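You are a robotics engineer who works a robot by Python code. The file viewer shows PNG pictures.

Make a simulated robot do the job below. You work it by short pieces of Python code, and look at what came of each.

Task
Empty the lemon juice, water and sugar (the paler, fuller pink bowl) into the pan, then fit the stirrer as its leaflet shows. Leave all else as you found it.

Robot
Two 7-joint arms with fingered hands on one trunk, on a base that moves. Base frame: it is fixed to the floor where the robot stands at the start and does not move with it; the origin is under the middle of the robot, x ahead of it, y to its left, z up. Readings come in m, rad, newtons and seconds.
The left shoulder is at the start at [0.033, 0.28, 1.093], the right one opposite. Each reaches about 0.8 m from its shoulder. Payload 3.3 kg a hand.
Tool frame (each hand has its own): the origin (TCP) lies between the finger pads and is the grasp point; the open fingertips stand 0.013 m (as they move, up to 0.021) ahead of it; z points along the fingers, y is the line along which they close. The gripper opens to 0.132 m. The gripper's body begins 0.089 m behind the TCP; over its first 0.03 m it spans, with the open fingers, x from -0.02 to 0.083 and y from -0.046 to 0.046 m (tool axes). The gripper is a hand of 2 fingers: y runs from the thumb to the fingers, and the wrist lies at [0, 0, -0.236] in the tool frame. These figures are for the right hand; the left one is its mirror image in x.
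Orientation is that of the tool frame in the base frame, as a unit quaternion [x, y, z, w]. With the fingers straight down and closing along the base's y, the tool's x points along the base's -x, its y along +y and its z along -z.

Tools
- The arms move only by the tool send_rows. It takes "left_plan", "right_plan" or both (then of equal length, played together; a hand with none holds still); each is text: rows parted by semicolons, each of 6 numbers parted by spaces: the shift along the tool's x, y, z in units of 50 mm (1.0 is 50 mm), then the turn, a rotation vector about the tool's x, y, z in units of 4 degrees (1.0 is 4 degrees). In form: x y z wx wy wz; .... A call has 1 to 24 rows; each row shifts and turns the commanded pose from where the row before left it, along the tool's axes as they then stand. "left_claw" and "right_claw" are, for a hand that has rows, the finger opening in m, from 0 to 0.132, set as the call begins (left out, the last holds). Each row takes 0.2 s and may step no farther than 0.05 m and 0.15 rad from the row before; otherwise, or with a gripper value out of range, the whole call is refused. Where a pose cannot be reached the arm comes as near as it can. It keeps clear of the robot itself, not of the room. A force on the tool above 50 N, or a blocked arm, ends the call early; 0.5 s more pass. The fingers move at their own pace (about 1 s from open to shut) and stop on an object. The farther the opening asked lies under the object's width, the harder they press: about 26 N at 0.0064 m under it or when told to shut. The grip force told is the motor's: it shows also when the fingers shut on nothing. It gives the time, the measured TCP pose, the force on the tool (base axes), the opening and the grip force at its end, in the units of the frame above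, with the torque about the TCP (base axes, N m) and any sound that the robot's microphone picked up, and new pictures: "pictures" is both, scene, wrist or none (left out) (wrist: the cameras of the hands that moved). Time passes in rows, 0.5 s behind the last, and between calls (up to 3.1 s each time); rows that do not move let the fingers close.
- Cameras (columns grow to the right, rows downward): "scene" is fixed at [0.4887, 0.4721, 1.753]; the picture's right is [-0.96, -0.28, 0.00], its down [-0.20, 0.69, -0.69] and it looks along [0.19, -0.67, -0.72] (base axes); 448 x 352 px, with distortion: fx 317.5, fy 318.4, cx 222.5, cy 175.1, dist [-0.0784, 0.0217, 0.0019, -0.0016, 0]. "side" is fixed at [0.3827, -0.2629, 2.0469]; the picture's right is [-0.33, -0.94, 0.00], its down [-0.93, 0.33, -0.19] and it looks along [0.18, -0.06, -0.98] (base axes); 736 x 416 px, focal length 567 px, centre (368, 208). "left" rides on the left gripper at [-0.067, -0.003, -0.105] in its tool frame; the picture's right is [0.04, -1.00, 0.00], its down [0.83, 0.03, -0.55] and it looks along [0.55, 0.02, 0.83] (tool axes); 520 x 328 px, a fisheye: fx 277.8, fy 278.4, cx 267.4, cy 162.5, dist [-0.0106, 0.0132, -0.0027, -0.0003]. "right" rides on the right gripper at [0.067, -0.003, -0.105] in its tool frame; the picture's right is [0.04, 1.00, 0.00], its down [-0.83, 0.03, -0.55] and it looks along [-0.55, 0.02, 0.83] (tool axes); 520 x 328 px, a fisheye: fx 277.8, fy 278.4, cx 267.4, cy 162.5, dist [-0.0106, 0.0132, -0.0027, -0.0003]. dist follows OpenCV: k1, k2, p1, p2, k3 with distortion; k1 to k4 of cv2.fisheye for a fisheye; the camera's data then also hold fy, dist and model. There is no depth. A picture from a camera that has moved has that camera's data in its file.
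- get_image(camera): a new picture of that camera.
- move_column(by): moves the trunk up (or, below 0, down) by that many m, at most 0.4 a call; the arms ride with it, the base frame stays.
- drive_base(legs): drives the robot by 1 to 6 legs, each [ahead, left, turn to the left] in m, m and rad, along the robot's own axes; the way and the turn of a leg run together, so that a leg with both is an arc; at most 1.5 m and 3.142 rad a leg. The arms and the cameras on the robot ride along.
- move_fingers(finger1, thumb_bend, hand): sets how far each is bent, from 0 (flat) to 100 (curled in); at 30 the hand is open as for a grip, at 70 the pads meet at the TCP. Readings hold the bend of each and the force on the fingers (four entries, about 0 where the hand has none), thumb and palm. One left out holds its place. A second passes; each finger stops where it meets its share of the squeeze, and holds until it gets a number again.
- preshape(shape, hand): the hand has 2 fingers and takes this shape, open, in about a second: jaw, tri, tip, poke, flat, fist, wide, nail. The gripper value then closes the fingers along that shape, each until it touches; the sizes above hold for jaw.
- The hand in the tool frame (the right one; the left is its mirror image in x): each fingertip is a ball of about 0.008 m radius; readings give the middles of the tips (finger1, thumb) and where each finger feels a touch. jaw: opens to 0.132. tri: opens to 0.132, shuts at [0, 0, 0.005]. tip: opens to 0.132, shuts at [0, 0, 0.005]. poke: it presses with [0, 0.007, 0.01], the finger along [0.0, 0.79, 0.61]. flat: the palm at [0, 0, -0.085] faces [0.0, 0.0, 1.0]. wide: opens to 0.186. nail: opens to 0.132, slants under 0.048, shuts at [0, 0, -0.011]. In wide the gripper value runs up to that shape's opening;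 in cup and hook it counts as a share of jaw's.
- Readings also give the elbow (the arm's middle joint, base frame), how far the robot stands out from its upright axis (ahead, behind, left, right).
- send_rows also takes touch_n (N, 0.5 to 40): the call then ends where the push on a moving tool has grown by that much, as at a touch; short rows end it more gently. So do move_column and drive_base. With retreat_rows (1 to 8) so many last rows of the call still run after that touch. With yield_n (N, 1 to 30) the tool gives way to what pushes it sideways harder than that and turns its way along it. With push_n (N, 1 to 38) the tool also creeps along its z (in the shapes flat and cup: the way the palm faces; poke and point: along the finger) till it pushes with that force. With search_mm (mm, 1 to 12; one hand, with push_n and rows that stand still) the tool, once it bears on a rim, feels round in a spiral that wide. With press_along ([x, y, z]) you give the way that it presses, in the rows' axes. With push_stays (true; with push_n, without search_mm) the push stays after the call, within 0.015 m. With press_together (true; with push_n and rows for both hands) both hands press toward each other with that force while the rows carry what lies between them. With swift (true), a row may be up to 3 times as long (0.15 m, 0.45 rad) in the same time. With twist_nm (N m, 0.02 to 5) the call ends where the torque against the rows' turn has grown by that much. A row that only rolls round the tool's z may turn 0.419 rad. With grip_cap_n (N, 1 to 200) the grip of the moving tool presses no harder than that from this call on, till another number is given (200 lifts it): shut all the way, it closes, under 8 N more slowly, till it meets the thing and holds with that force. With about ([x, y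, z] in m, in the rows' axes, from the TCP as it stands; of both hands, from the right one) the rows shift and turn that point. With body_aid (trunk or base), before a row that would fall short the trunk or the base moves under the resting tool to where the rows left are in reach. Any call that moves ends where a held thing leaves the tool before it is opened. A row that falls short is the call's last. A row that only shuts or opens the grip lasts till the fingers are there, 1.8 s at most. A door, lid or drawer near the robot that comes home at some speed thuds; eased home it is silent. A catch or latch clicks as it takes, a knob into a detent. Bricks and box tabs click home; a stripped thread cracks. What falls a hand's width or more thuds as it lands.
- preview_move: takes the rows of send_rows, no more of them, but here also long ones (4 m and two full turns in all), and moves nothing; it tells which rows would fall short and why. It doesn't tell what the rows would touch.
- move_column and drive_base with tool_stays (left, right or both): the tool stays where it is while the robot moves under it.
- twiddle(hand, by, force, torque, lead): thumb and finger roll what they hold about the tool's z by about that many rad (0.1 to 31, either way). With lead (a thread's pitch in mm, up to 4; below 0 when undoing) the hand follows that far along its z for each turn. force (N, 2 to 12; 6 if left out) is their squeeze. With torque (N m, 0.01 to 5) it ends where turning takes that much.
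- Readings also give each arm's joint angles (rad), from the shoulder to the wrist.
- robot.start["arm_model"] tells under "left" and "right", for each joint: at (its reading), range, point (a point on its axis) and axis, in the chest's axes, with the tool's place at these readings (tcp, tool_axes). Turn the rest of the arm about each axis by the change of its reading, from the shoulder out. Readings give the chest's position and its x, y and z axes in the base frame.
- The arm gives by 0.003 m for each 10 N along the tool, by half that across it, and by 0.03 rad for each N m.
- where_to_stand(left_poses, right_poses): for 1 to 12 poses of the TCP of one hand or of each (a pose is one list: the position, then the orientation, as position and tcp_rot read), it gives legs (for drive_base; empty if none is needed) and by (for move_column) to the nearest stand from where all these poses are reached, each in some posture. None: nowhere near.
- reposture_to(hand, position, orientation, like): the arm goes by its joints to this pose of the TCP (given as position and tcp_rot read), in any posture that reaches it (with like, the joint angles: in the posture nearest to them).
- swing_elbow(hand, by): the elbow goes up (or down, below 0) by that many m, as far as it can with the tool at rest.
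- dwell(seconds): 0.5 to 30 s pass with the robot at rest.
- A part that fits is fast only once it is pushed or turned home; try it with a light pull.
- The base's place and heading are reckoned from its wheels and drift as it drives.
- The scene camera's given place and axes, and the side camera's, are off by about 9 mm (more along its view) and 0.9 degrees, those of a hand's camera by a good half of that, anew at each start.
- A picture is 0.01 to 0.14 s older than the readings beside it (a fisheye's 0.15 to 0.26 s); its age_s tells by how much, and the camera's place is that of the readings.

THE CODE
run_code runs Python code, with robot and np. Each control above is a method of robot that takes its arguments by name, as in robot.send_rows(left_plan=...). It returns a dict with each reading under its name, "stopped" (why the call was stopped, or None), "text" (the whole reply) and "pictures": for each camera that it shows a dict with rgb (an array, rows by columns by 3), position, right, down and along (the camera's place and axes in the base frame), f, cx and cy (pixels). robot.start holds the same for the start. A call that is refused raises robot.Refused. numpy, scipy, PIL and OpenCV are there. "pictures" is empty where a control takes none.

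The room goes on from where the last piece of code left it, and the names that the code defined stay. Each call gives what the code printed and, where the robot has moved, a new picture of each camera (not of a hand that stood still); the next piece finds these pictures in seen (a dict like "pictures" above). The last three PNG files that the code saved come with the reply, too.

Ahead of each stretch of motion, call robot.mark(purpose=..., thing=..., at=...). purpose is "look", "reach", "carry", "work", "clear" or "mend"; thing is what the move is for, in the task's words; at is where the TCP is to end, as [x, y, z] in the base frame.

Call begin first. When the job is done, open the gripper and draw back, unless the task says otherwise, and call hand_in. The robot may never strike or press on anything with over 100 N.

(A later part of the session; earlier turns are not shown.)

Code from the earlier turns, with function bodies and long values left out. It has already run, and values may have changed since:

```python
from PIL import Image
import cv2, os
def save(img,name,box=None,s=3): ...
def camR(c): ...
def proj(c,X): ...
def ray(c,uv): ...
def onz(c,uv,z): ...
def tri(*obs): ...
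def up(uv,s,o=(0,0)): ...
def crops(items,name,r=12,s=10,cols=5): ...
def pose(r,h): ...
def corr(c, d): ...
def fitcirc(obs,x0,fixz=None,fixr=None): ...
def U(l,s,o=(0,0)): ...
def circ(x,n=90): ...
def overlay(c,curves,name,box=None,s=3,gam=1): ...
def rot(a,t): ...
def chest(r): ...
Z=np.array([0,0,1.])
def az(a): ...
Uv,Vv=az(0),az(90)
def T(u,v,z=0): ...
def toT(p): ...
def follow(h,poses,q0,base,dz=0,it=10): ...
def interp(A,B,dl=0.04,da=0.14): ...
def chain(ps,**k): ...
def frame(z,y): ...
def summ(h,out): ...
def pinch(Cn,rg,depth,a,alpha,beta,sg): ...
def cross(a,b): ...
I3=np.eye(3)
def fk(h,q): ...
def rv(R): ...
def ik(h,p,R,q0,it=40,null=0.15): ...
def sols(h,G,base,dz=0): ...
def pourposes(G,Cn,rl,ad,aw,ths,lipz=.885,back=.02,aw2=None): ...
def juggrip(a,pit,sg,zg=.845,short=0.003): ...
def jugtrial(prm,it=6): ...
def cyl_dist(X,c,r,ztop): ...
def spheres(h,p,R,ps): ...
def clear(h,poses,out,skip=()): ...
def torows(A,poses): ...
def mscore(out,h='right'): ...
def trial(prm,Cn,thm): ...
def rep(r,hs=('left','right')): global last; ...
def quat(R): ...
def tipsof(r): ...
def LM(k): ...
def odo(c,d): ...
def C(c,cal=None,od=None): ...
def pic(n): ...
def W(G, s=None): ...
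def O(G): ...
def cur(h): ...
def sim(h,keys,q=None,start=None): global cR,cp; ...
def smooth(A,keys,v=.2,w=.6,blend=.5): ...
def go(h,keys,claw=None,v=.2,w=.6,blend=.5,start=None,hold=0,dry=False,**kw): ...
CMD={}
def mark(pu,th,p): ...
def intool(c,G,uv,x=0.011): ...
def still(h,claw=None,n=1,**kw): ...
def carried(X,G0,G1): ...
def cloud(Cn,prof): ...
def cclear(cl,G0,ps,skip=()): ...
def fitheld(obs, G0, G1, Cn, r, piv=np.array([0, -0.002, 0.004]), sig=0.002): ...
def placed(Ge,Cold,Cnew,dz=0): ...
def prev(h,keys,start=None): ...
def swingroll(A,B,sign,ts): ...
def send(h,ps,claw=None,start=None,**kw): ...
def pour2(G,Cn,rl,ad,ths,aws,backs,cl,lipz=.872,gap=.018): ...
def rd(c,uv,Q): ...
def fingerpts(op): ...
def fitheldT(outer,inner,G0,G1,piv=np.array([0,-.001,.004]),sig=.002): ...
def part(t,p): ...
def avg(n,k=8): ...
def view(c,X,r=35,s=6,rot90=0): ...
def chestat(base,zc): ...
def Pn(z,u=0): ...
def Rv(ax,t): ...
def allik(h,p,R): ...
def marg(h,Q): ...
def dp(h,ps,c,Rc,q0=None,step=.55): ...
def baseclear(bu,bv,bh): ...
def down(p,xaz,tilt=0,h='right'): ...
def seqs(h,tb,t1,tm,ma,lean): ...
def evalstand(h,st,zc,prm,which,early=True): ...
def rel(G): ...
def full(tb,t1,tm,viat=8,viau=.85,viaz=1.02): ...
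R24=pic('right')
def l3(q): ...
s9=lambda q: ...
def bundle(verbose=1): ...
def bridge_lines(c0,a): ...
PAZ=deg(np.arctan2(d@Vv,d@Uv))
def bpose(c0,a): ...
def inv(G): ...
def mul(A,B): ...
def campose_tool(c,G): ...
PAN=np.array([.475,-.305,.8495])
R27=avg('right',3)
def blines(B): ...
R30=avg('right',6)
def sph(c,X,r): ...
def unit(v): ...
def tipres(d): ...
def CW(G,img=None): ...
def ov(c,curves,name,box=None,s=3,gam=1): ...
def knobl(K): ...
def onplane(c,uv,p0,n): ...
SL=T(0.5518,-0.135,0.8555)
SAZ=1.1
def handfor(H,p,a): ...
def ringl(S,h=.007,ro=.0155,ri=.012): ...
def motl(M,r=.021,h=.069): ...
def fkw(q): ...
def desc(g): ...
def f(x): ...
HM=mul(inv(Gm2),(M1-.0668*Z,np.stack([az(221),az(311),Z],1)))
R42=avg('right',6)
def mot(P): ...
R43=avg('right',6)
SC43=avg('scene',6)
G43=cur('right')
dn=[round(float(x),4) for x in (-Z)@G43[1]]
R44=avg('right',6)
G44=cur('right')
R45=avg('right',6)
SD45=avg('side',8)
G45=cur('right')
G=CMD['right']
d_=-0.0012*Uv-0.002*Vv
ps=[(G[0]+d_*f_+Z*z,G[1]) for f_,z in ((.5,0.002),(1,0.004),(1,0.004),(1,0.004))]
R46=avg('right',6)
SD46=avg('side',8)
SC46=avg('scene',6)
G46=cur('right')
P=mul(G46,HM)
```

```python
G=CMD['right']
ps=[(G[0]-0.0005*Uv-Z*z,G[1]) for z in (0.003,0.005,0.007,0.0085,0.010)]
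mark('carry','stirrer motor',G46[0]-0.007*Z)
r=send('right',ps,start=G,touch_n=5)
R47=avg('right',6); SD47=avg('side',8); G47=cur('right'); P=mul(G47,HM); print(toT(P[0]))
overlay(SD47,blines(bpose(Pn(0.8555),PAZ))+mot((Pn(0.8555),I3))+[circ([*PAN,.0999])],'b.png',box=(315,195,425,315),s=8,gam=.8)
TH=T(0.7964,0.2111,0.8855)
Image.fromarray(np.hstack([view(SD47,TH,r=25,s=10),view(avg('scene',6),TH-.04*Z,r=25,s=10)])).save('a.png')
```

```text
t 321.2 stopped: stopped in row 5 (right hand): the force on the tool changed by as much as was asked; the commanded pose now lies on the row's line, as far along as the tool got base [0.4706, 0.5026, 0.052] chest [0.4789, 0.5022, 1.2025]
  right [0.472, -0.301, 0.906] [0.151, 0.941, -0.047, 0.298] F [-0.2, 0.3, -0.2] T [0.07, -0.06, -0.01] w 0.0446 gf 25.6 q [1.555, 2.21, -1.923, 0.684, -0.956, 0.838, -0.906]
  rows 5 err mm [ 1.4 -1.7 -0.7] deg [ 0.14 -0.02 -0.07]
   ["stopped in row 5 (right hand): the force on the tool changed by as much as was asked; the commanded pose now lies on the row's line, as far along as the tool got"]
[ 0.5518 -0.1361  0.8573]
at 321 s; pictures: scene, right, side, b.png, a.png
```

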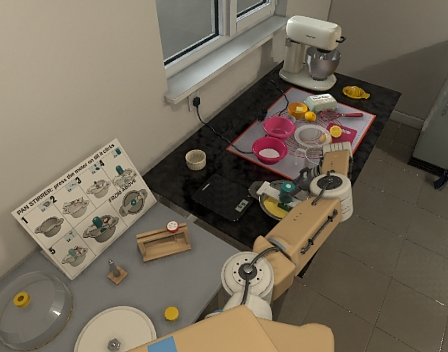

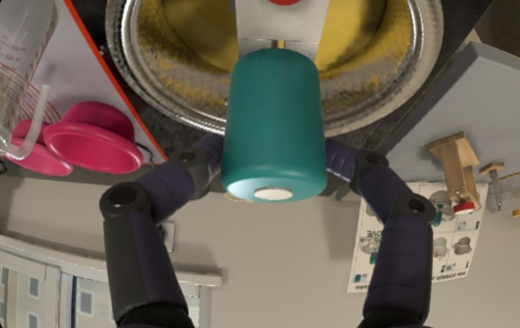

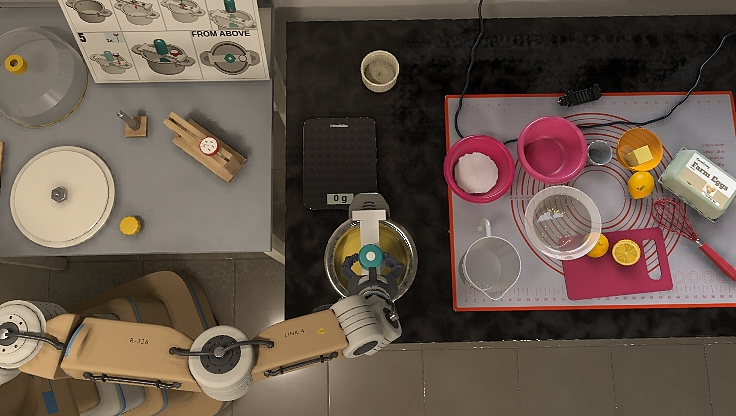

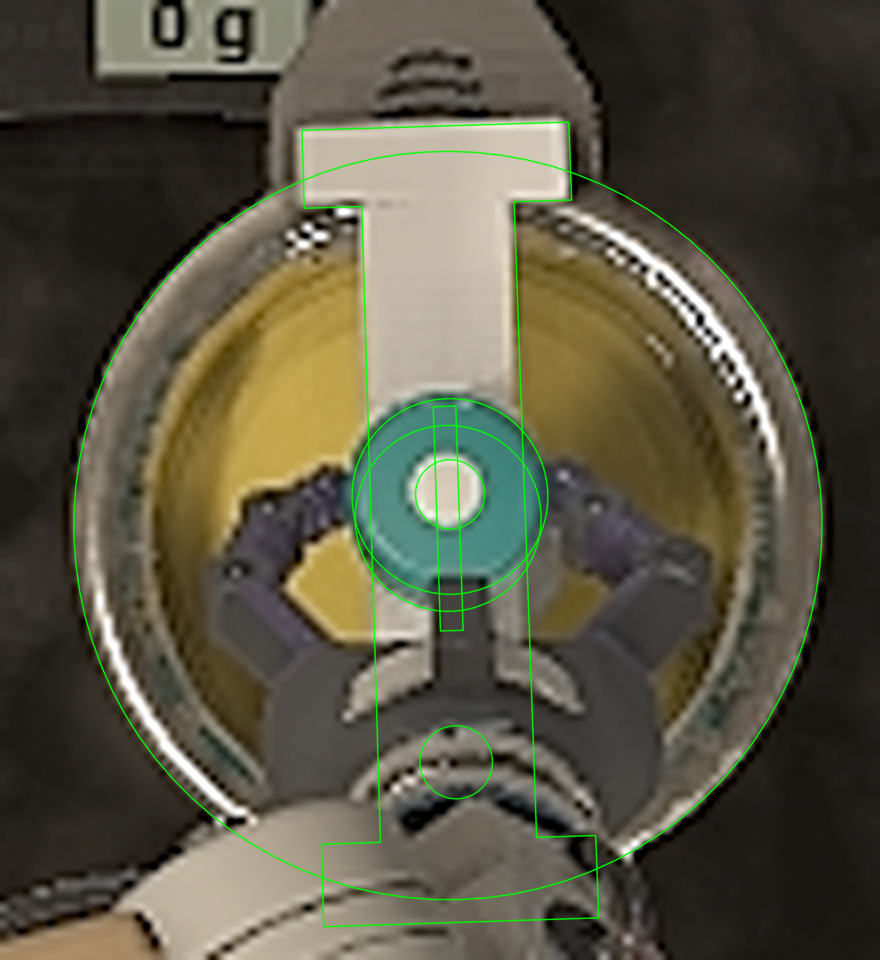

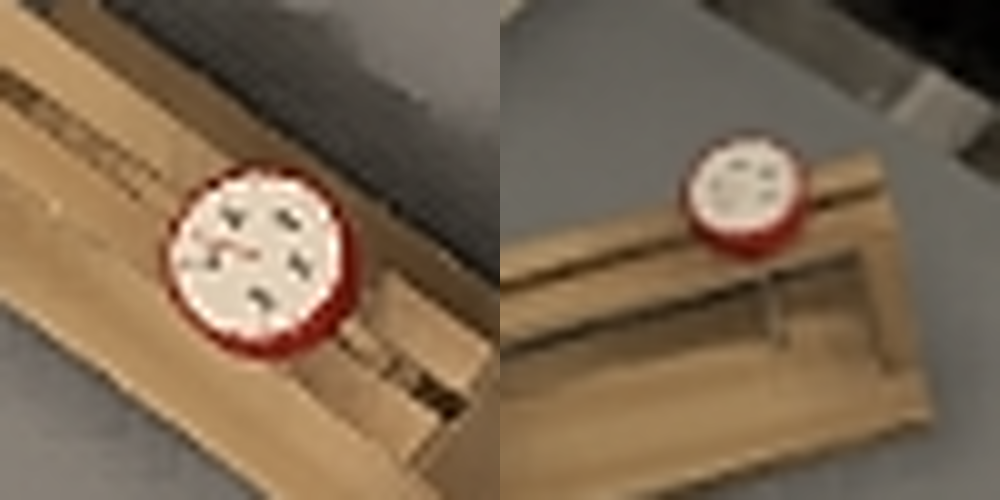

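```python
G=G47
for xaz,tilt in ((181,6),(200,6),(215,6),(234,6),(200,15),(181,15)):
    ks=[(G[0]+0.06*Z,G[1]),down(T(0.62,-0.04,0.975),(2*181+xaz)/3,25),down(T(0.77,0.17,0.965),xaz,tilt+3),down(TH+0.05*Z,xaz,tilt),down(TH-0.003*Z,xaz,tilt),down(TH+0.11*Z,xaz,tilt),down(T(0.56,0.0,1.0),185,tilt),down(SL-0.0644*Uv+0.135*Z,181,tilt),down(SL-0.0644*Uv+0.02*Z,181,tilt)]
    print(xaz,tilt,end=' '); prev('right',ks)
tiles=[]
def thl(X): return [circ([*X,.02]),circ([*(X-.014*Z),.02])]
for im in (R24,R27,R30,R42,R47,SC46):
    uv=proj(C(im),TH-.02*Z)[0]; print(im['name'],uv,np.linalg.norm(C(im)['position']-TH))
    if 30<uv[0]<im['rgb'].shape[1]-30 and 30<uv[1]<im['rgb'].shape[0]-30:
        b=(int(uv[0])-30,int(uv[1])-30,int(uv[0])+30,int(uv[1])+30)
        overlay(im,thl(TH),'t.png',box=b,s=8,gam=.7); tiles.append(np.array(Image.open('t.png')))
while len(tiles)%3: tiles.append(tiles[0]*0)
Image.fromarray(np.vstack([np.hstack(tiles[i:i+3]) for i in range(0,len(tiles),3)])).save('t.png')
```

```text
181 6 every row is in reach
200 6 every row is in reach
215 6 every row is in reach
234 6 every row is in reach
200 15 every row is in reach
181 15 every row is in reach
right [ 95.2309 101.614 ] 0.21959763751687755
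right [476.2483 274.8594] 0.4966858980942159
right [466.6638 245.3043] 0.5100893483129808
right [459.7602 181.5948] 0.5217628459392957
right [462.9319 199.6497] 0.5161183976692533
scene [172.707  228.6741] 1.0806347508500258
at 321 s; pictures: scene, side, t.png
```

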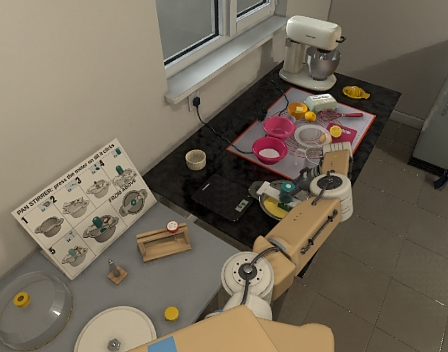

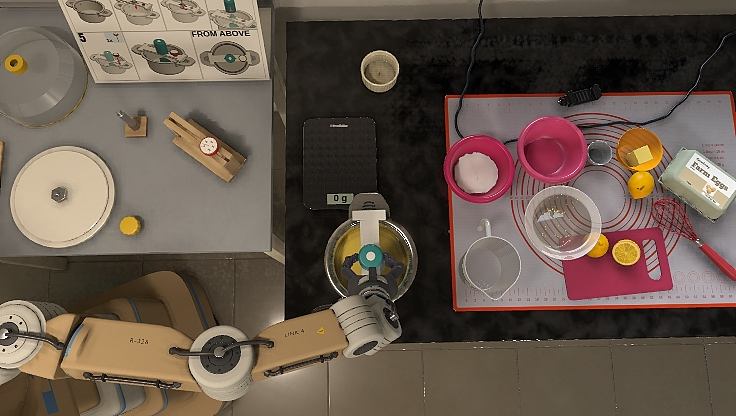

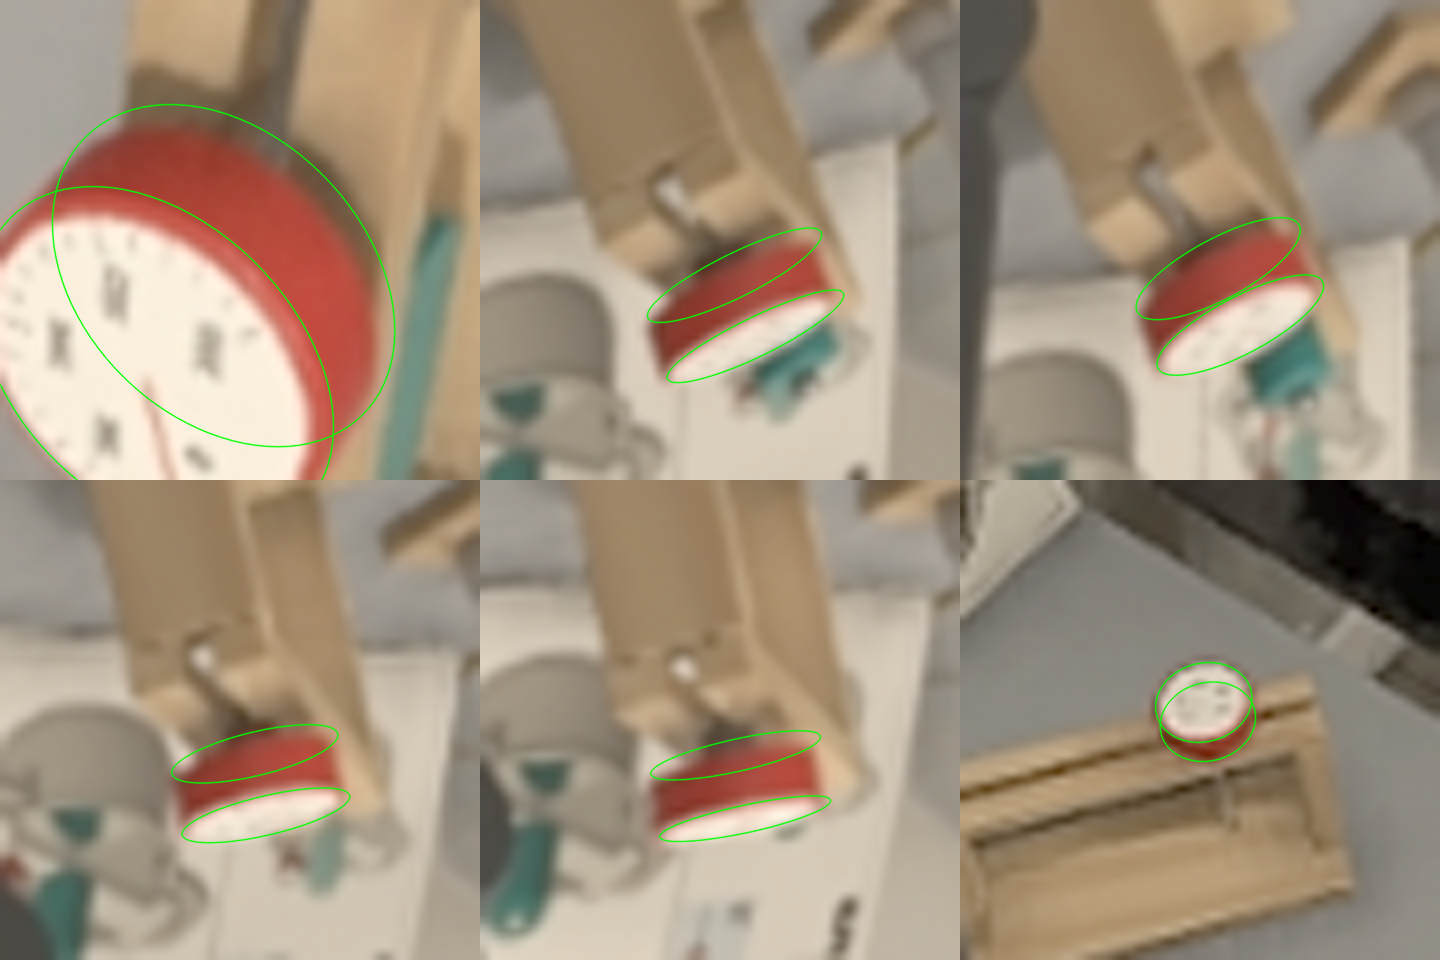

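```python
G=G47
ps=[G,G]+[(G[0]+Z*z,G[1]) for z in (0.008,0.028,0.05)]
mark('clear','stirrer motor',ps[-1][0])
r=send('right',ps,claw=0.07,start=G)
R48=avg('right',4); G48=cur('right')
mark('reach','stirrer thermometer',TH-0.0015*Z)
keys=[down(T(0.62,-0.04,0.98),187,25),down(T(0.77,0.17,0.965),200,9),down(TH+0.045*Z,200,6)]
r=go('right',keys,claw=0.06,v=.24,w=.6,blend=.6)
R49=avg('right',6); SD49=avg('side',8); G49=cur('right')
ov(CW(G49,R49),thl(TH),'a.png',box=(190,20,350,180),s=6,gam=.8)
overlay(SD49,blines(bpose(Pn(0.8555),PAZ))+mot((Pn(0.8555),I3))+[circ([*PAN,.0999])],'b.png',box=(315,195,425,315),s=8,gam=.8)
save(R48,'c.png',s=2)
```

```text
t 324.3 stopped: None base [0.4706, 0.5026, 0.052] chest [0.4789, 0.5021, 1.2025]
  right [0.471, -0.3002, 0.9562] [0.15, 0.942, -0.048, 0.298] F [-1.0, -0.2, 0.3] T [0.03, 0.01, 0.02] w 0.0689 gf 0.1 q [1.388, 2.244, -1.758, 0.742, -1.025, 0.867, -0.88]
  rows 5 err mm [-1.   0.8  0.2] deg [-0.14  0.06  0.09]
t 327.5 stopped: None base [0.4706, 0.5026, 0.052] chest [0.4807, 0.5029, 1.201]
  right [0.8218, -0.0579, 0.9313] [-0.006, 0.999, 0.001, 0.053] F [0.2, 0.0, -0.3] T [-0.02, -0.01, 0.02] w 0.0591 gf 0.1 q [-0.319, 1.894, 0.106, 1.655, -1.182, 0.255, 0.269]
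  rows 13 err mm [ 1.7 -3.5  0.8] deg [ 0.08 -0.07 -0.09]
   ["right joints allow a turn about the tool's z of: [2.793, -3.665]"]
at 328 s; pictures: scene, right, side, a.png, b.png, c.png
```

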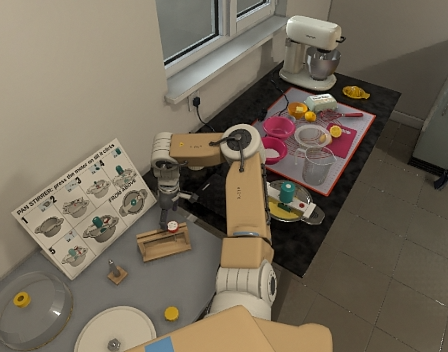

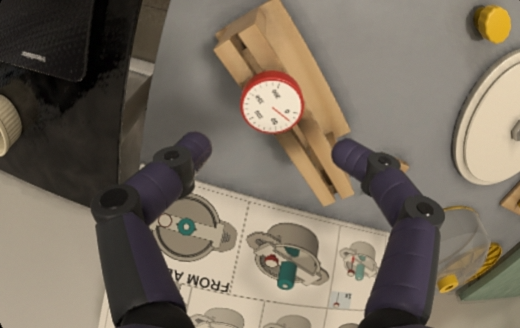

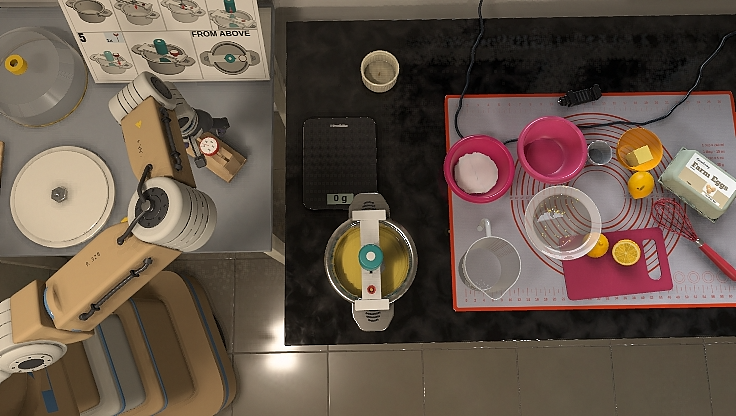

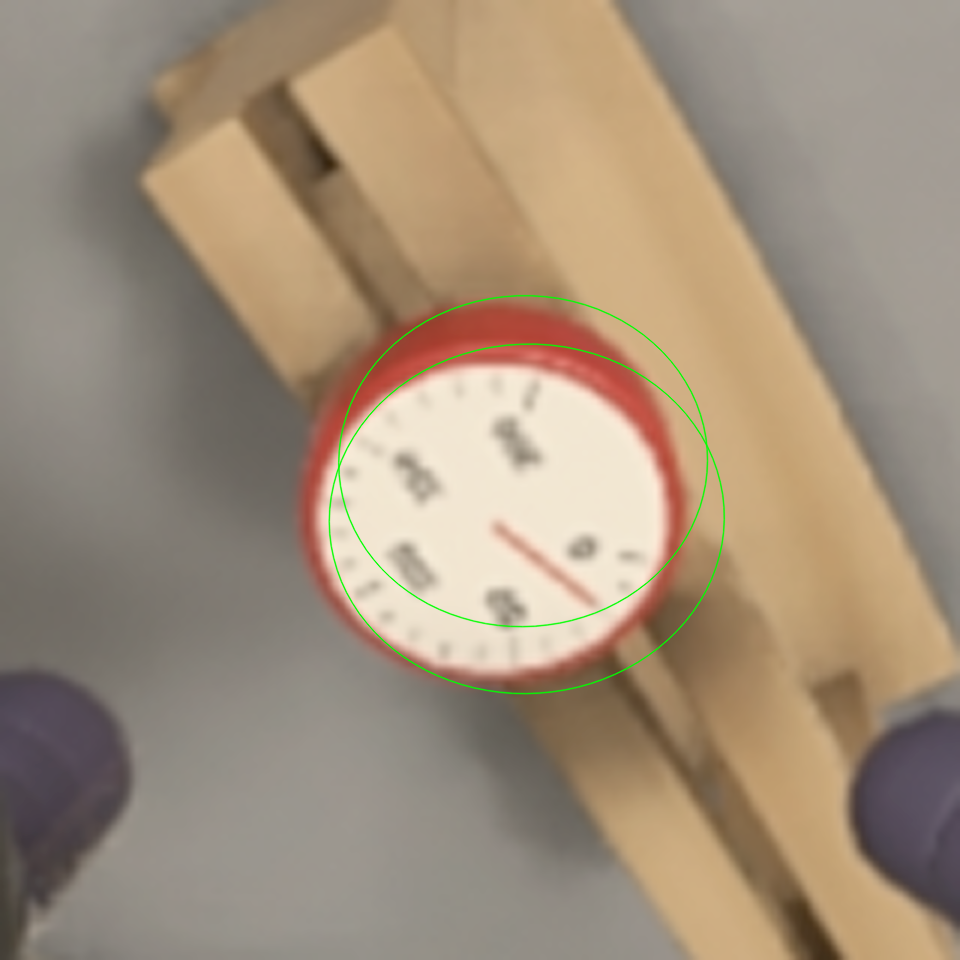

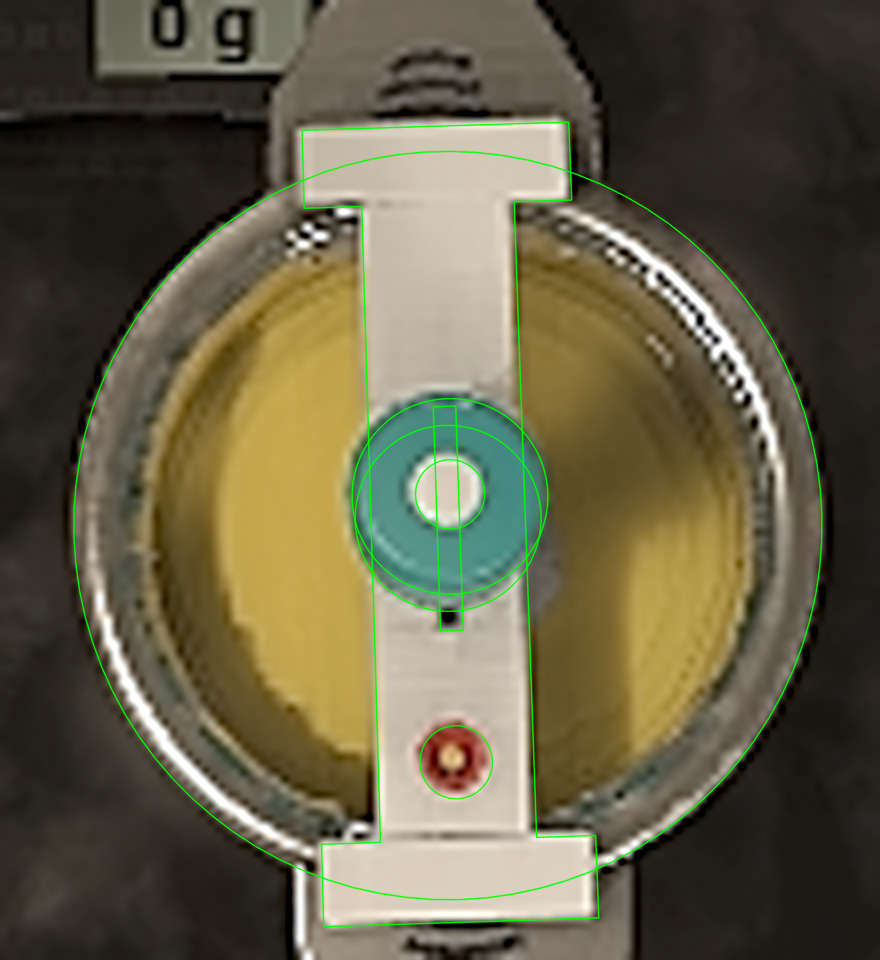

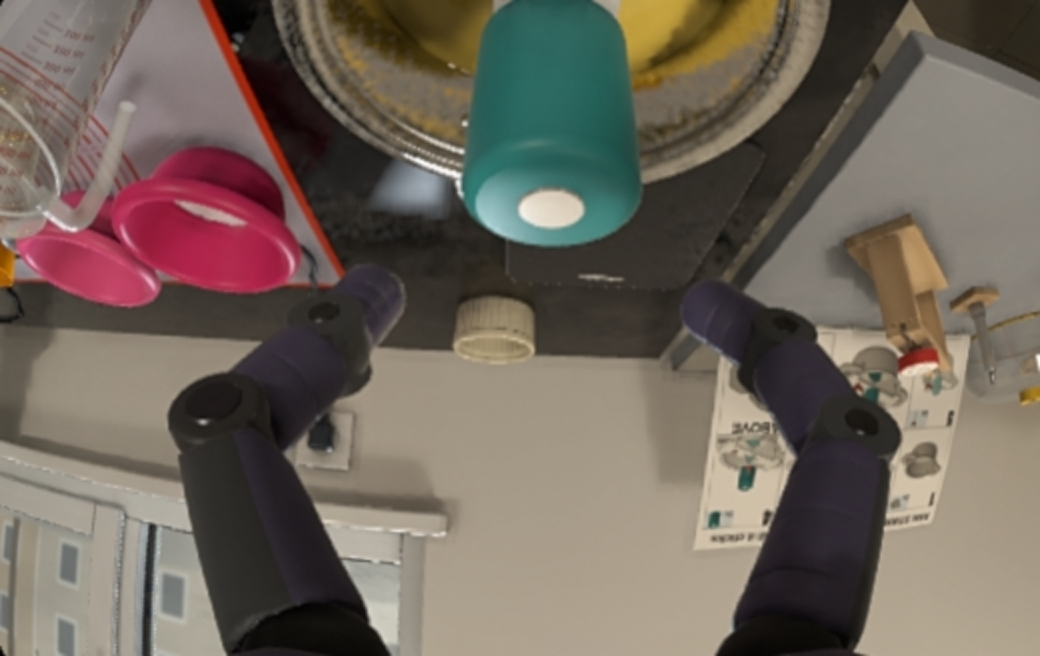

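```python
ct=CW(G49,R49); TH1=onz(ct,up((494,523),6,(190,20)),0.8855); print(toT(TH1), np.linalg.norm(onz(ct,up((300,520),6,(190,20)),0.8845)-onz(ct,up((686,520),6,(190,20)),0.8845)))
Rt=G49[1]; Gt=(TH1-0.0062*Z-Rt@np.array([0,0,.0045]),Rt)
mark('reach','stirrer thermometer',Gt[0])
r=go('right',[(Gt[0]+0.02*Z,Rt,.1,.5),(Gt[0],Rt,.06,.5)],claw=0.052,start=G49,blend=.3)
R50=avg('right',6); G50=cur('right')
def thl(X): return [circ([*X,.0195]),circ([*(X-.012*Z),.0195]),X[None]]
ov(CW(Gt,R50),thl(TH1),'a.png',box=(180,70,370,210),s=6,gam=.8)
```

```text
[0.7972 0.2078 0.8855] 0.03925309735655881
t 328.8 stopped: None base [0.4706, 0.5026, 0.052] chest [0.4809, 0.5029, 1.201]
  right [0.8188, -0.0556, 0.883] [-0.006, 0.999, 0.001, 0.052] F [0.4, -0.5, -0.4] T [0.0, 0.01, -0.01] w 0.0518 gf 0.0 q [-0.482, 1.854, 0.122, 1.658, -1.045, 0.183, 0.284]
  rows 5 err mm [-0.5  2.2 -0.8] deg [-0.    0.11  0.  ]
   ["right joints allow a turn about the tool's z of: [2.793, -3.84]"]
at 329 s; pictures: scene, right, side, a.png
```

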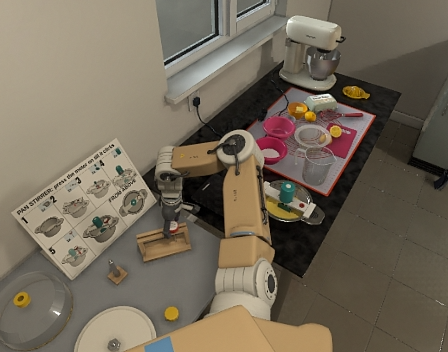

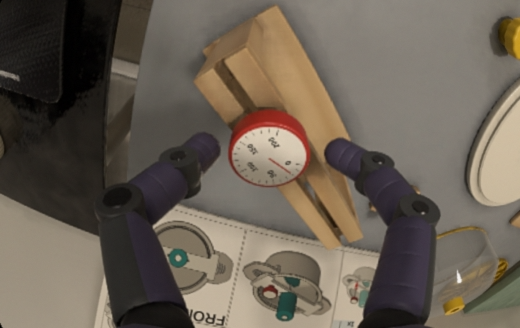

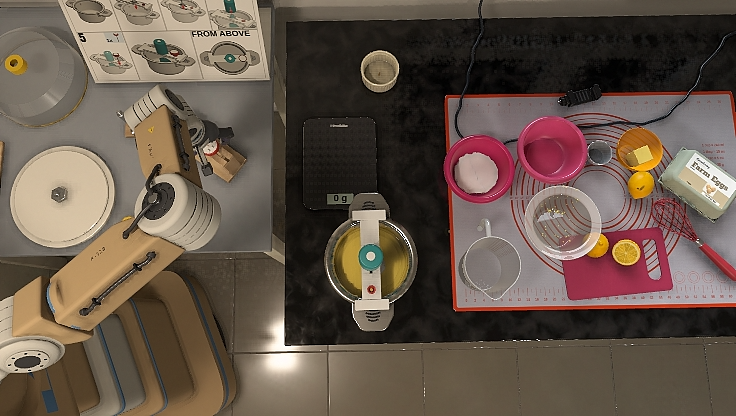

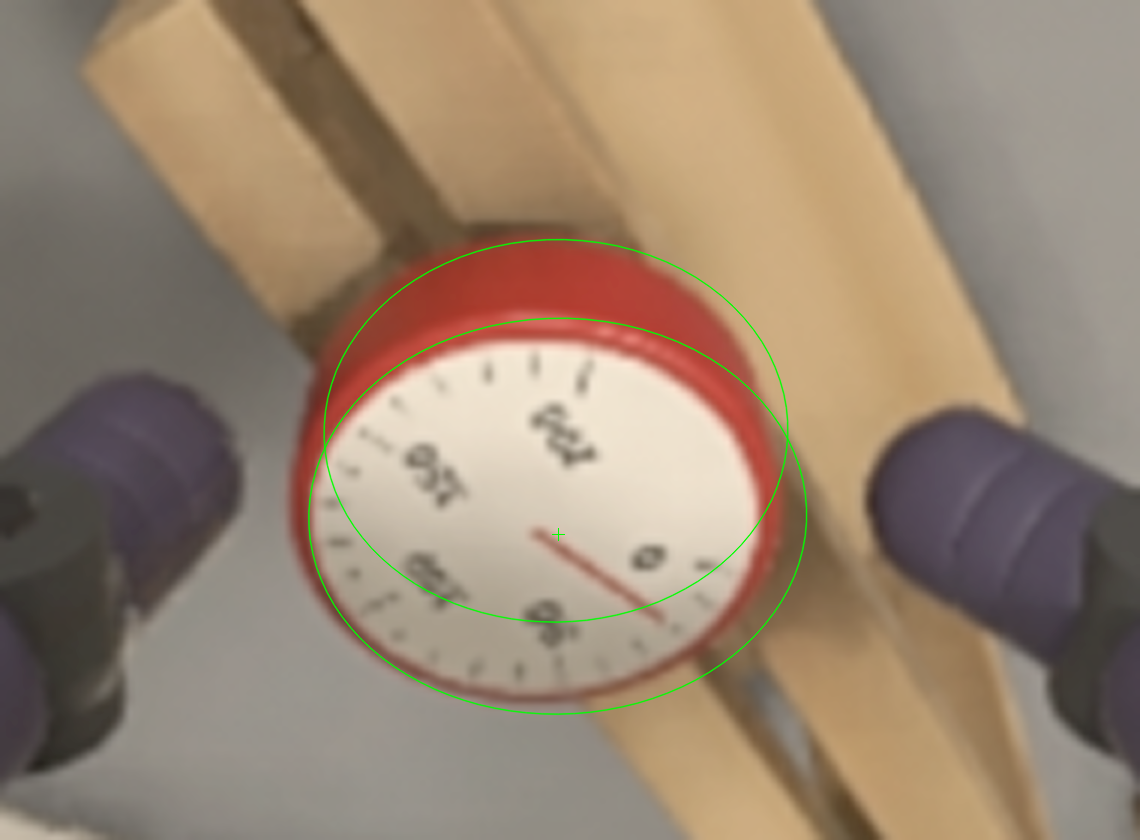

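```python
Gt2=(Gt[0]-0.0017*Rt[:,1],Rt); TH2=TH1-0.0017*Rt[:,1]
r=send('right',[Gt2]*4,claw=0.028,start=Gt,grip_cap_n=20)
print(r['right_finger forces'],r['right_fingertips'],r.get('right_touch'))
R51=avg('right',6)
ov(CW(Gt2,R51),thl(TH2),'a.png',box=(180,70,370,210),s=6,gam=.8)
```

```text
t 329.8 stopped: None base [0.4706, 0.5026, 0.052] chest [0.4809, 0.5029, 1.201]
  right [0.818, -0.0572, 0.882] [-0.006, 0.999, 0.001, 0.053] F [-0.2, 0.4, 0.3] T [0.03, 0.0, 0.02] w 0.0358 gf 20.2 q [-0.476, 1.85, 0.117, 1.651, -1.045, 0.185, 0.276]
  rows 4 err mm [-1.3  2.3 -1.8] deg [0. 0. 0.]
[17.9, 0.1, 0.1, 0.0, 17.9, 0.0] [[-0.0001, 0.0242, 0.005], [0.0003, -0.0249, 0.0045]] [[0.0001, 0.0196, 0.005], [-0.0008, -0.02, 0.0041]]
at 330 s; pictures: scene, right, side, a.png
```

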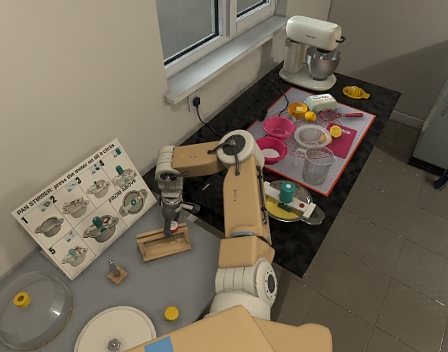

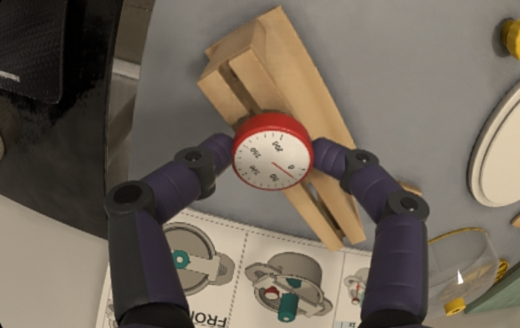

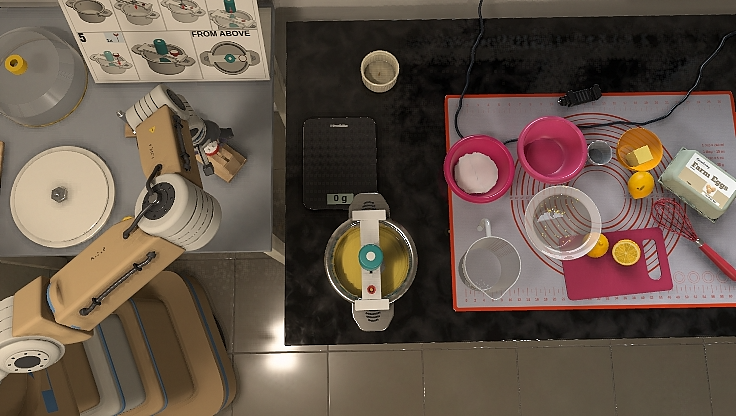

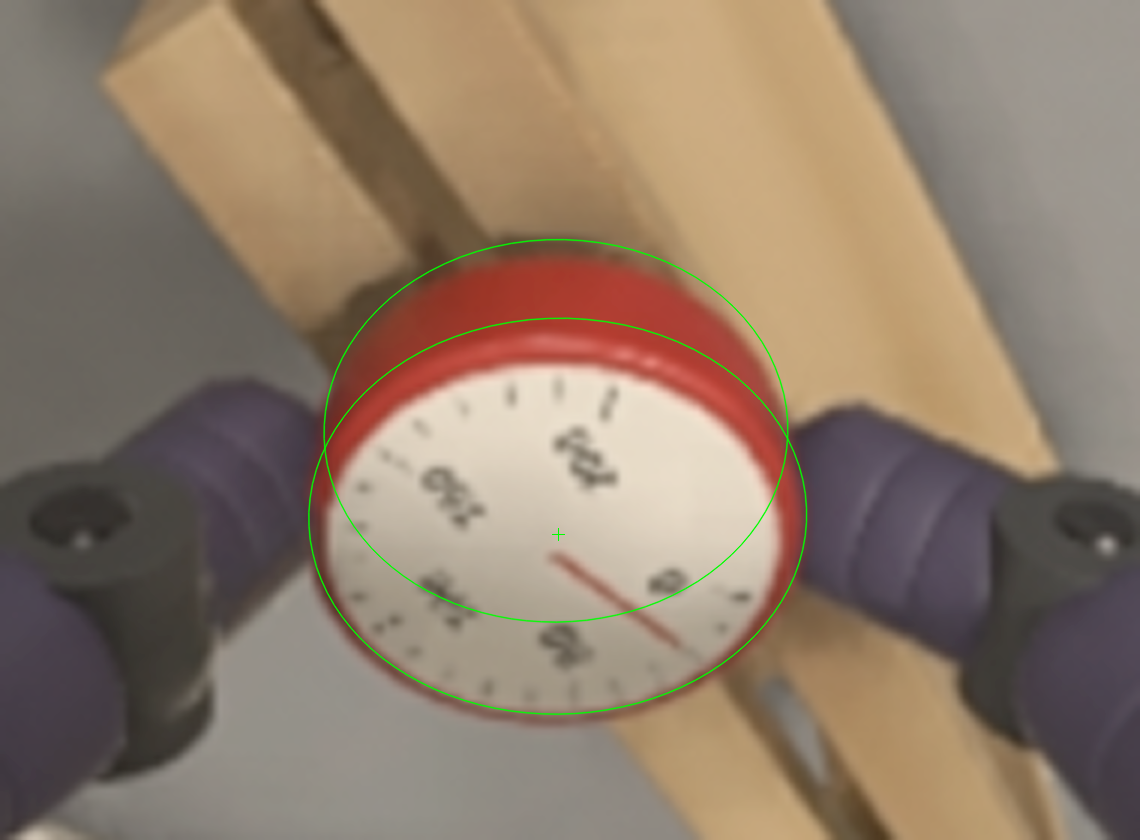

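```python
mark('carry','stirrer thermometer',SL-0.0644*Uv+0.022*Z)
r=go('right',[(Gt2[0]+0.115*Z,Rt,.08,.5)],start=Gt2,blend=.5)
R52=avg('right',8); SC52=avg('scene',10); G52=cur('right'); Gl=CMD['right']
TH3=TH2+0.115*Z
ov(CW(Gl,R52),thl(TH3)+[(TH3-0.1*Z)[None]],'a.png',box=(200,30,350,210),s=6,gam=.8)
overlay(SC52,[(G52[0]+(TH3-Gl[0])-z*Z)[None] for z in (0,.08,.12)],'b.png',box=(145,180,205,250),s=14,gam=.7)
```

```text
t 332.2 stopped: None base [0.4706, 0.5026, 0.052] chest [0.4804, 0.503, 1.2005]
  right [0.8189, -0.0577, 0.9991] [-0.006, 0.999, 0.001, 0.053] F [-0.6, 0.0, -0.6] T [-0.01, 0.03, -0.01] w 0.036 gf 19.7 q [-0.141, 2.061, -0.026, 1.665, -1.194, 0.435, 0.284]
  rows 10 err mm [-0.4  1.8  0.3] deg [ 0.  0. -0.]
   ["right joints allow a turn about the tool's z of: [2.793, -3.665]"]
at 332 s; pictures: scene, right, side, a.png, b.png
```

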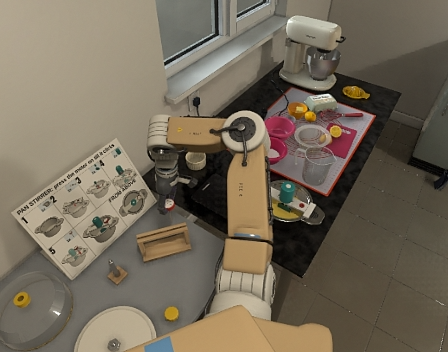

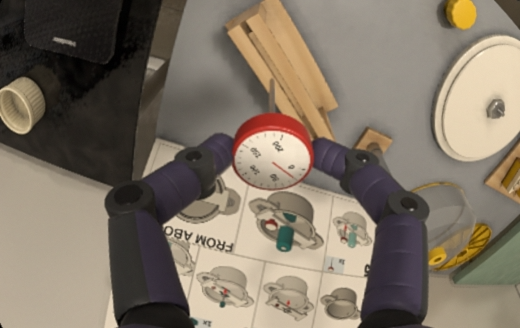

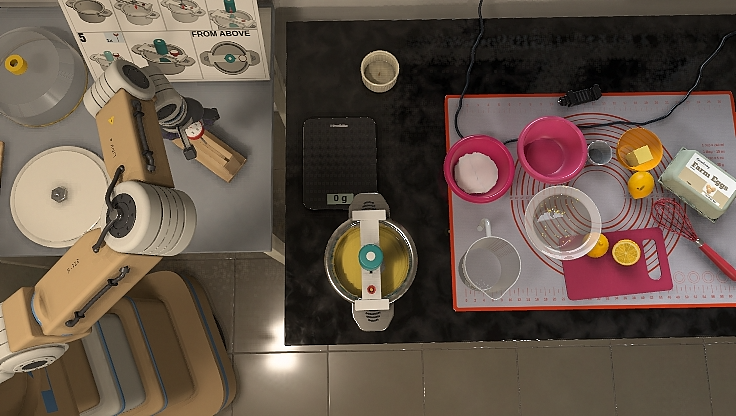

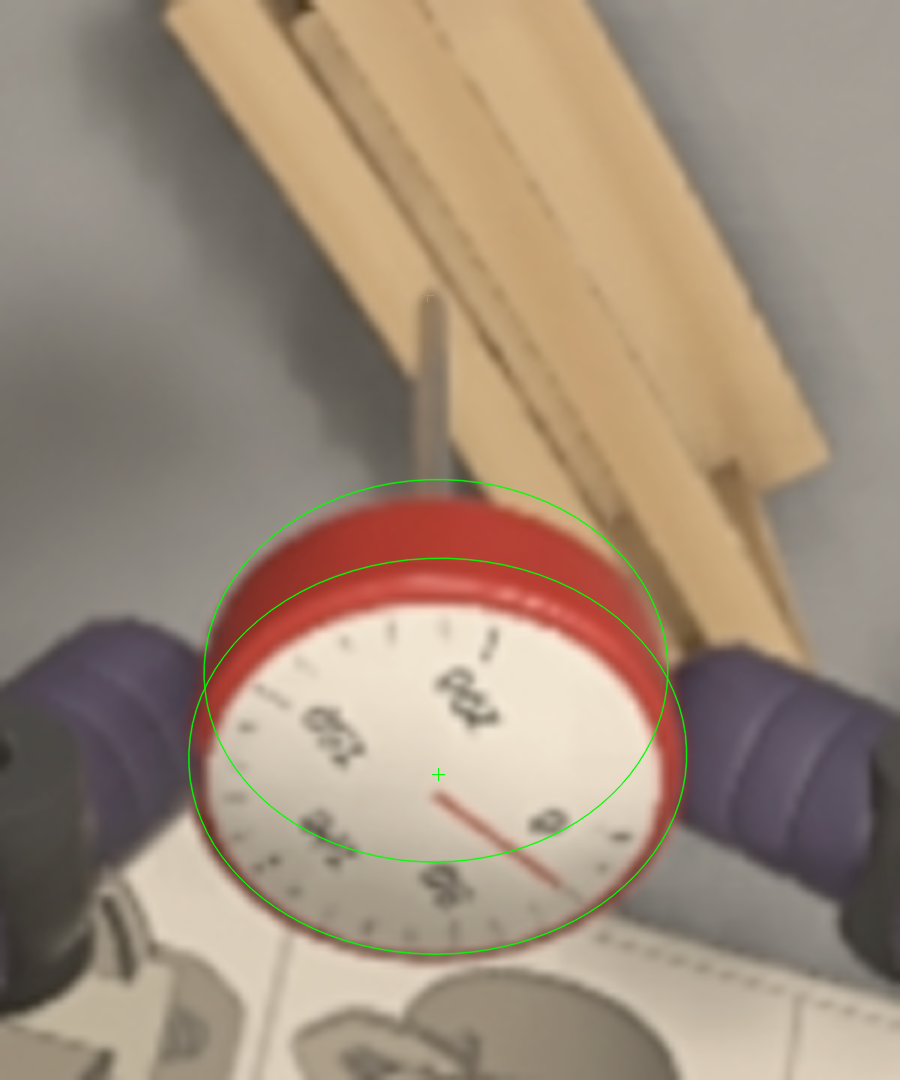

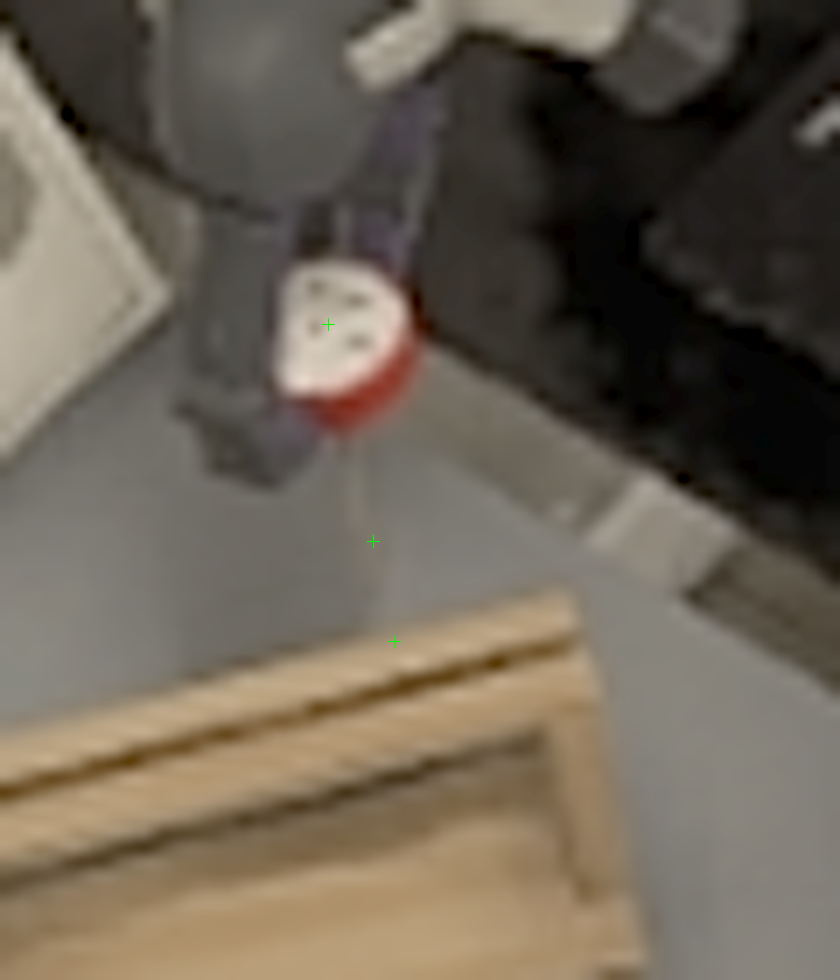

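```python
cs=C(SC46); d=ray(cs,up((272,348),8,(142,198)))
zs=np.arange(.76,.82,.001); dd=[np.linalg.norm((onz(cs,up((272,348),8,(142,198)),z)-TH)[:2]) for z in zs]; print('tip z in rack',zs[np.argmin(dd)],min(dd))
cw=CW(Gl,R52); TD=onz(cw,up((436,795),6,(200,30)),TH3[2]+0.001)
for L in (.095,.1,.105): print(L,(onz(cw,up((431,291),6,(200,30)),TD[2]-L)-TD)@np.stack([az(200),az(110)],1))
TP=onz(cw,up((431,291),6,(200,30)),TD[2]-0.1)
HT=mul(inv(Gl),(TP,np.stack([az(200),az(290),Z],1))); HD=Gl[1].T@(TD-Gl[0]); print(HT[0],HD)
FU=SL-0.0644*az(SAZ)+0.003*Z; print(toT(FU))
G=(G52[0],Gl[1]); Gf=handfor(HT,FU+0.010*Z,181.1)
keys=[handfor(HT,T(0.72,0.16,0.915),196),handfor(HT,T(0.51,-0.04,0.91),183),handfor(HT,FU+0.03*Z,181.1)+(.15,.5),Gf+(.07,.5)]
ps=smooth(G,keys,.22,.6,.6); tx=robot.preview_move(right_plan=torows(G,ps+[handfor(HT,FU-0.08*Z,181.1)]))['text']; print(len(ps),tx)
print([ (round(np.linalg.norm((mul(p,HT)[0]-SL)[:2]),3),round(mul(p,HT)[0][2],3)) for p in ps])
```

```text
tip z in rack 0.788 0.0006630042020253247
0.095 [0.0043 0.0004]
0.1 [0.0024 0.0005]
0.105 [0.0004 0.0007]
[0.0108 0.0003 0.0967] [-0.0021 -0.0001 -0.0025]
[ 0.4874 -0.1362  0.8585]
17 every row is in reach
right fingertips at the last pose, as now bent (base frame): [[0.422, -0.258, 0.871], [0.406, -0.305, 0.872]]
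[(np.float64(0.418), np.float64(0.902)), (np.float64(0.4), np.float64(0.905)), (np.float64(0.365), np.float64(0.91)), (np.float64(0.326), np.float64(0.914)), (np.float64(0.286), np.float64(0.914)), (np.float64(0.246), np.float64(0.913)), (np.float64(0.208), np.float64(0.913)), (np.float64(0.172), np.float64(0.912)), (np.float64(0.139), np.float64(0.911)), (np.float64(0.112), np.float64(0.91)), (np.float64(0.092), np.float64(0.906)), (np.float64(0.074), np.float64(0.901)), (np.float64(0.064), np.float64(0.894)), (np.float64(0.063), np.float64(0.886)), (np.float64(0.064), np.float64(0.876)), (np.float64(0.064), np.float64(0.869)), (np.float64(0.064), np.float64(0.868))]
at 332 s; pictures: scene, side
```

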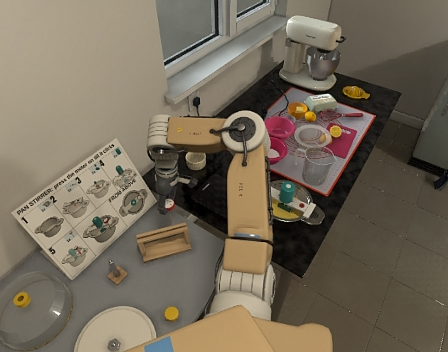

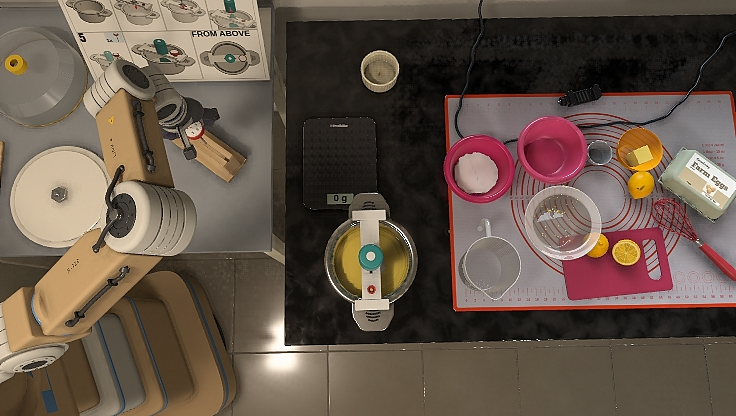

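```python
TP=onz(cw,up((431,291),6,(200,30)),TD[2]-0.099); zz=unit(TD-TP); xx=unit(az(200)-zz*(zz@az(200)))
HT=mul(inv(Gl),(TP,np.stack([xx,np.cross(zz,xx),zz],1)))
Gf=handfor(HT,FU+0.010*Z,181.1)
keys=[handfor(HT,T(0.72,0.16,0.915),196),handfor(HT,T(0.51,-0.04,0.91),183),handfor(HT,FU+0.03*Z,181.1)+(.15,.5),Gf+(.07,.5)]
ps=smooth(G,keys,.22,.6,.6); tx=robot.preview_move(right_plan=torows(G,ps+[handfor(HT,FU-0.08*Z,181.1)]))['text']; print(len(ps),tx)
if 'every row' in tx:
    mark('carry','stirrer thermometer',handfor(HT,FU-0.077*Z,181.1)[0])
    r=send('right',ps,start=G)
    R53=avg('right',8); SD53=avg('side',8); SC53=avg('scene',8); G53=cur('right')
    P=mul(Gf,HT)
    ov(CW(Gf,R53),blines(bpose(SL,SAZ))+[P[0][None],FU[None]],'a.png',box=(235,30,315,130),s=10,gam=.8)
    save(R53,'b.png',box=(235,30,315,130),s=10)
```

```text
17 every row is in reach
right fingertips at the last pose, as now bent (base frame): [[0.42, -0.257, 0.87], [0.404, -0.304, 0.871]]
t 335.8 stopped: None base [0.4706, 0.5026, 0.052] chest [0.479, 0.5038, 1.2011]
  right [0.411, -0.2797, 0.9648] [0.156, 0.986, -0.014, 0.064] F [0.2, 1.0, -0.6] T [-0.03, 0.02, 0.0] w 0.0357 gf 20.3 q [0.869, 2.173, -1.841, 0.887, -0.885, 0.925, -0.607]
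  rows 17 err mm [-1.4  0.4  0. ] deg [-0.16  0.23  0.2 ]
at 336 s; pictures: scene, right, side, a.png, b.png
```

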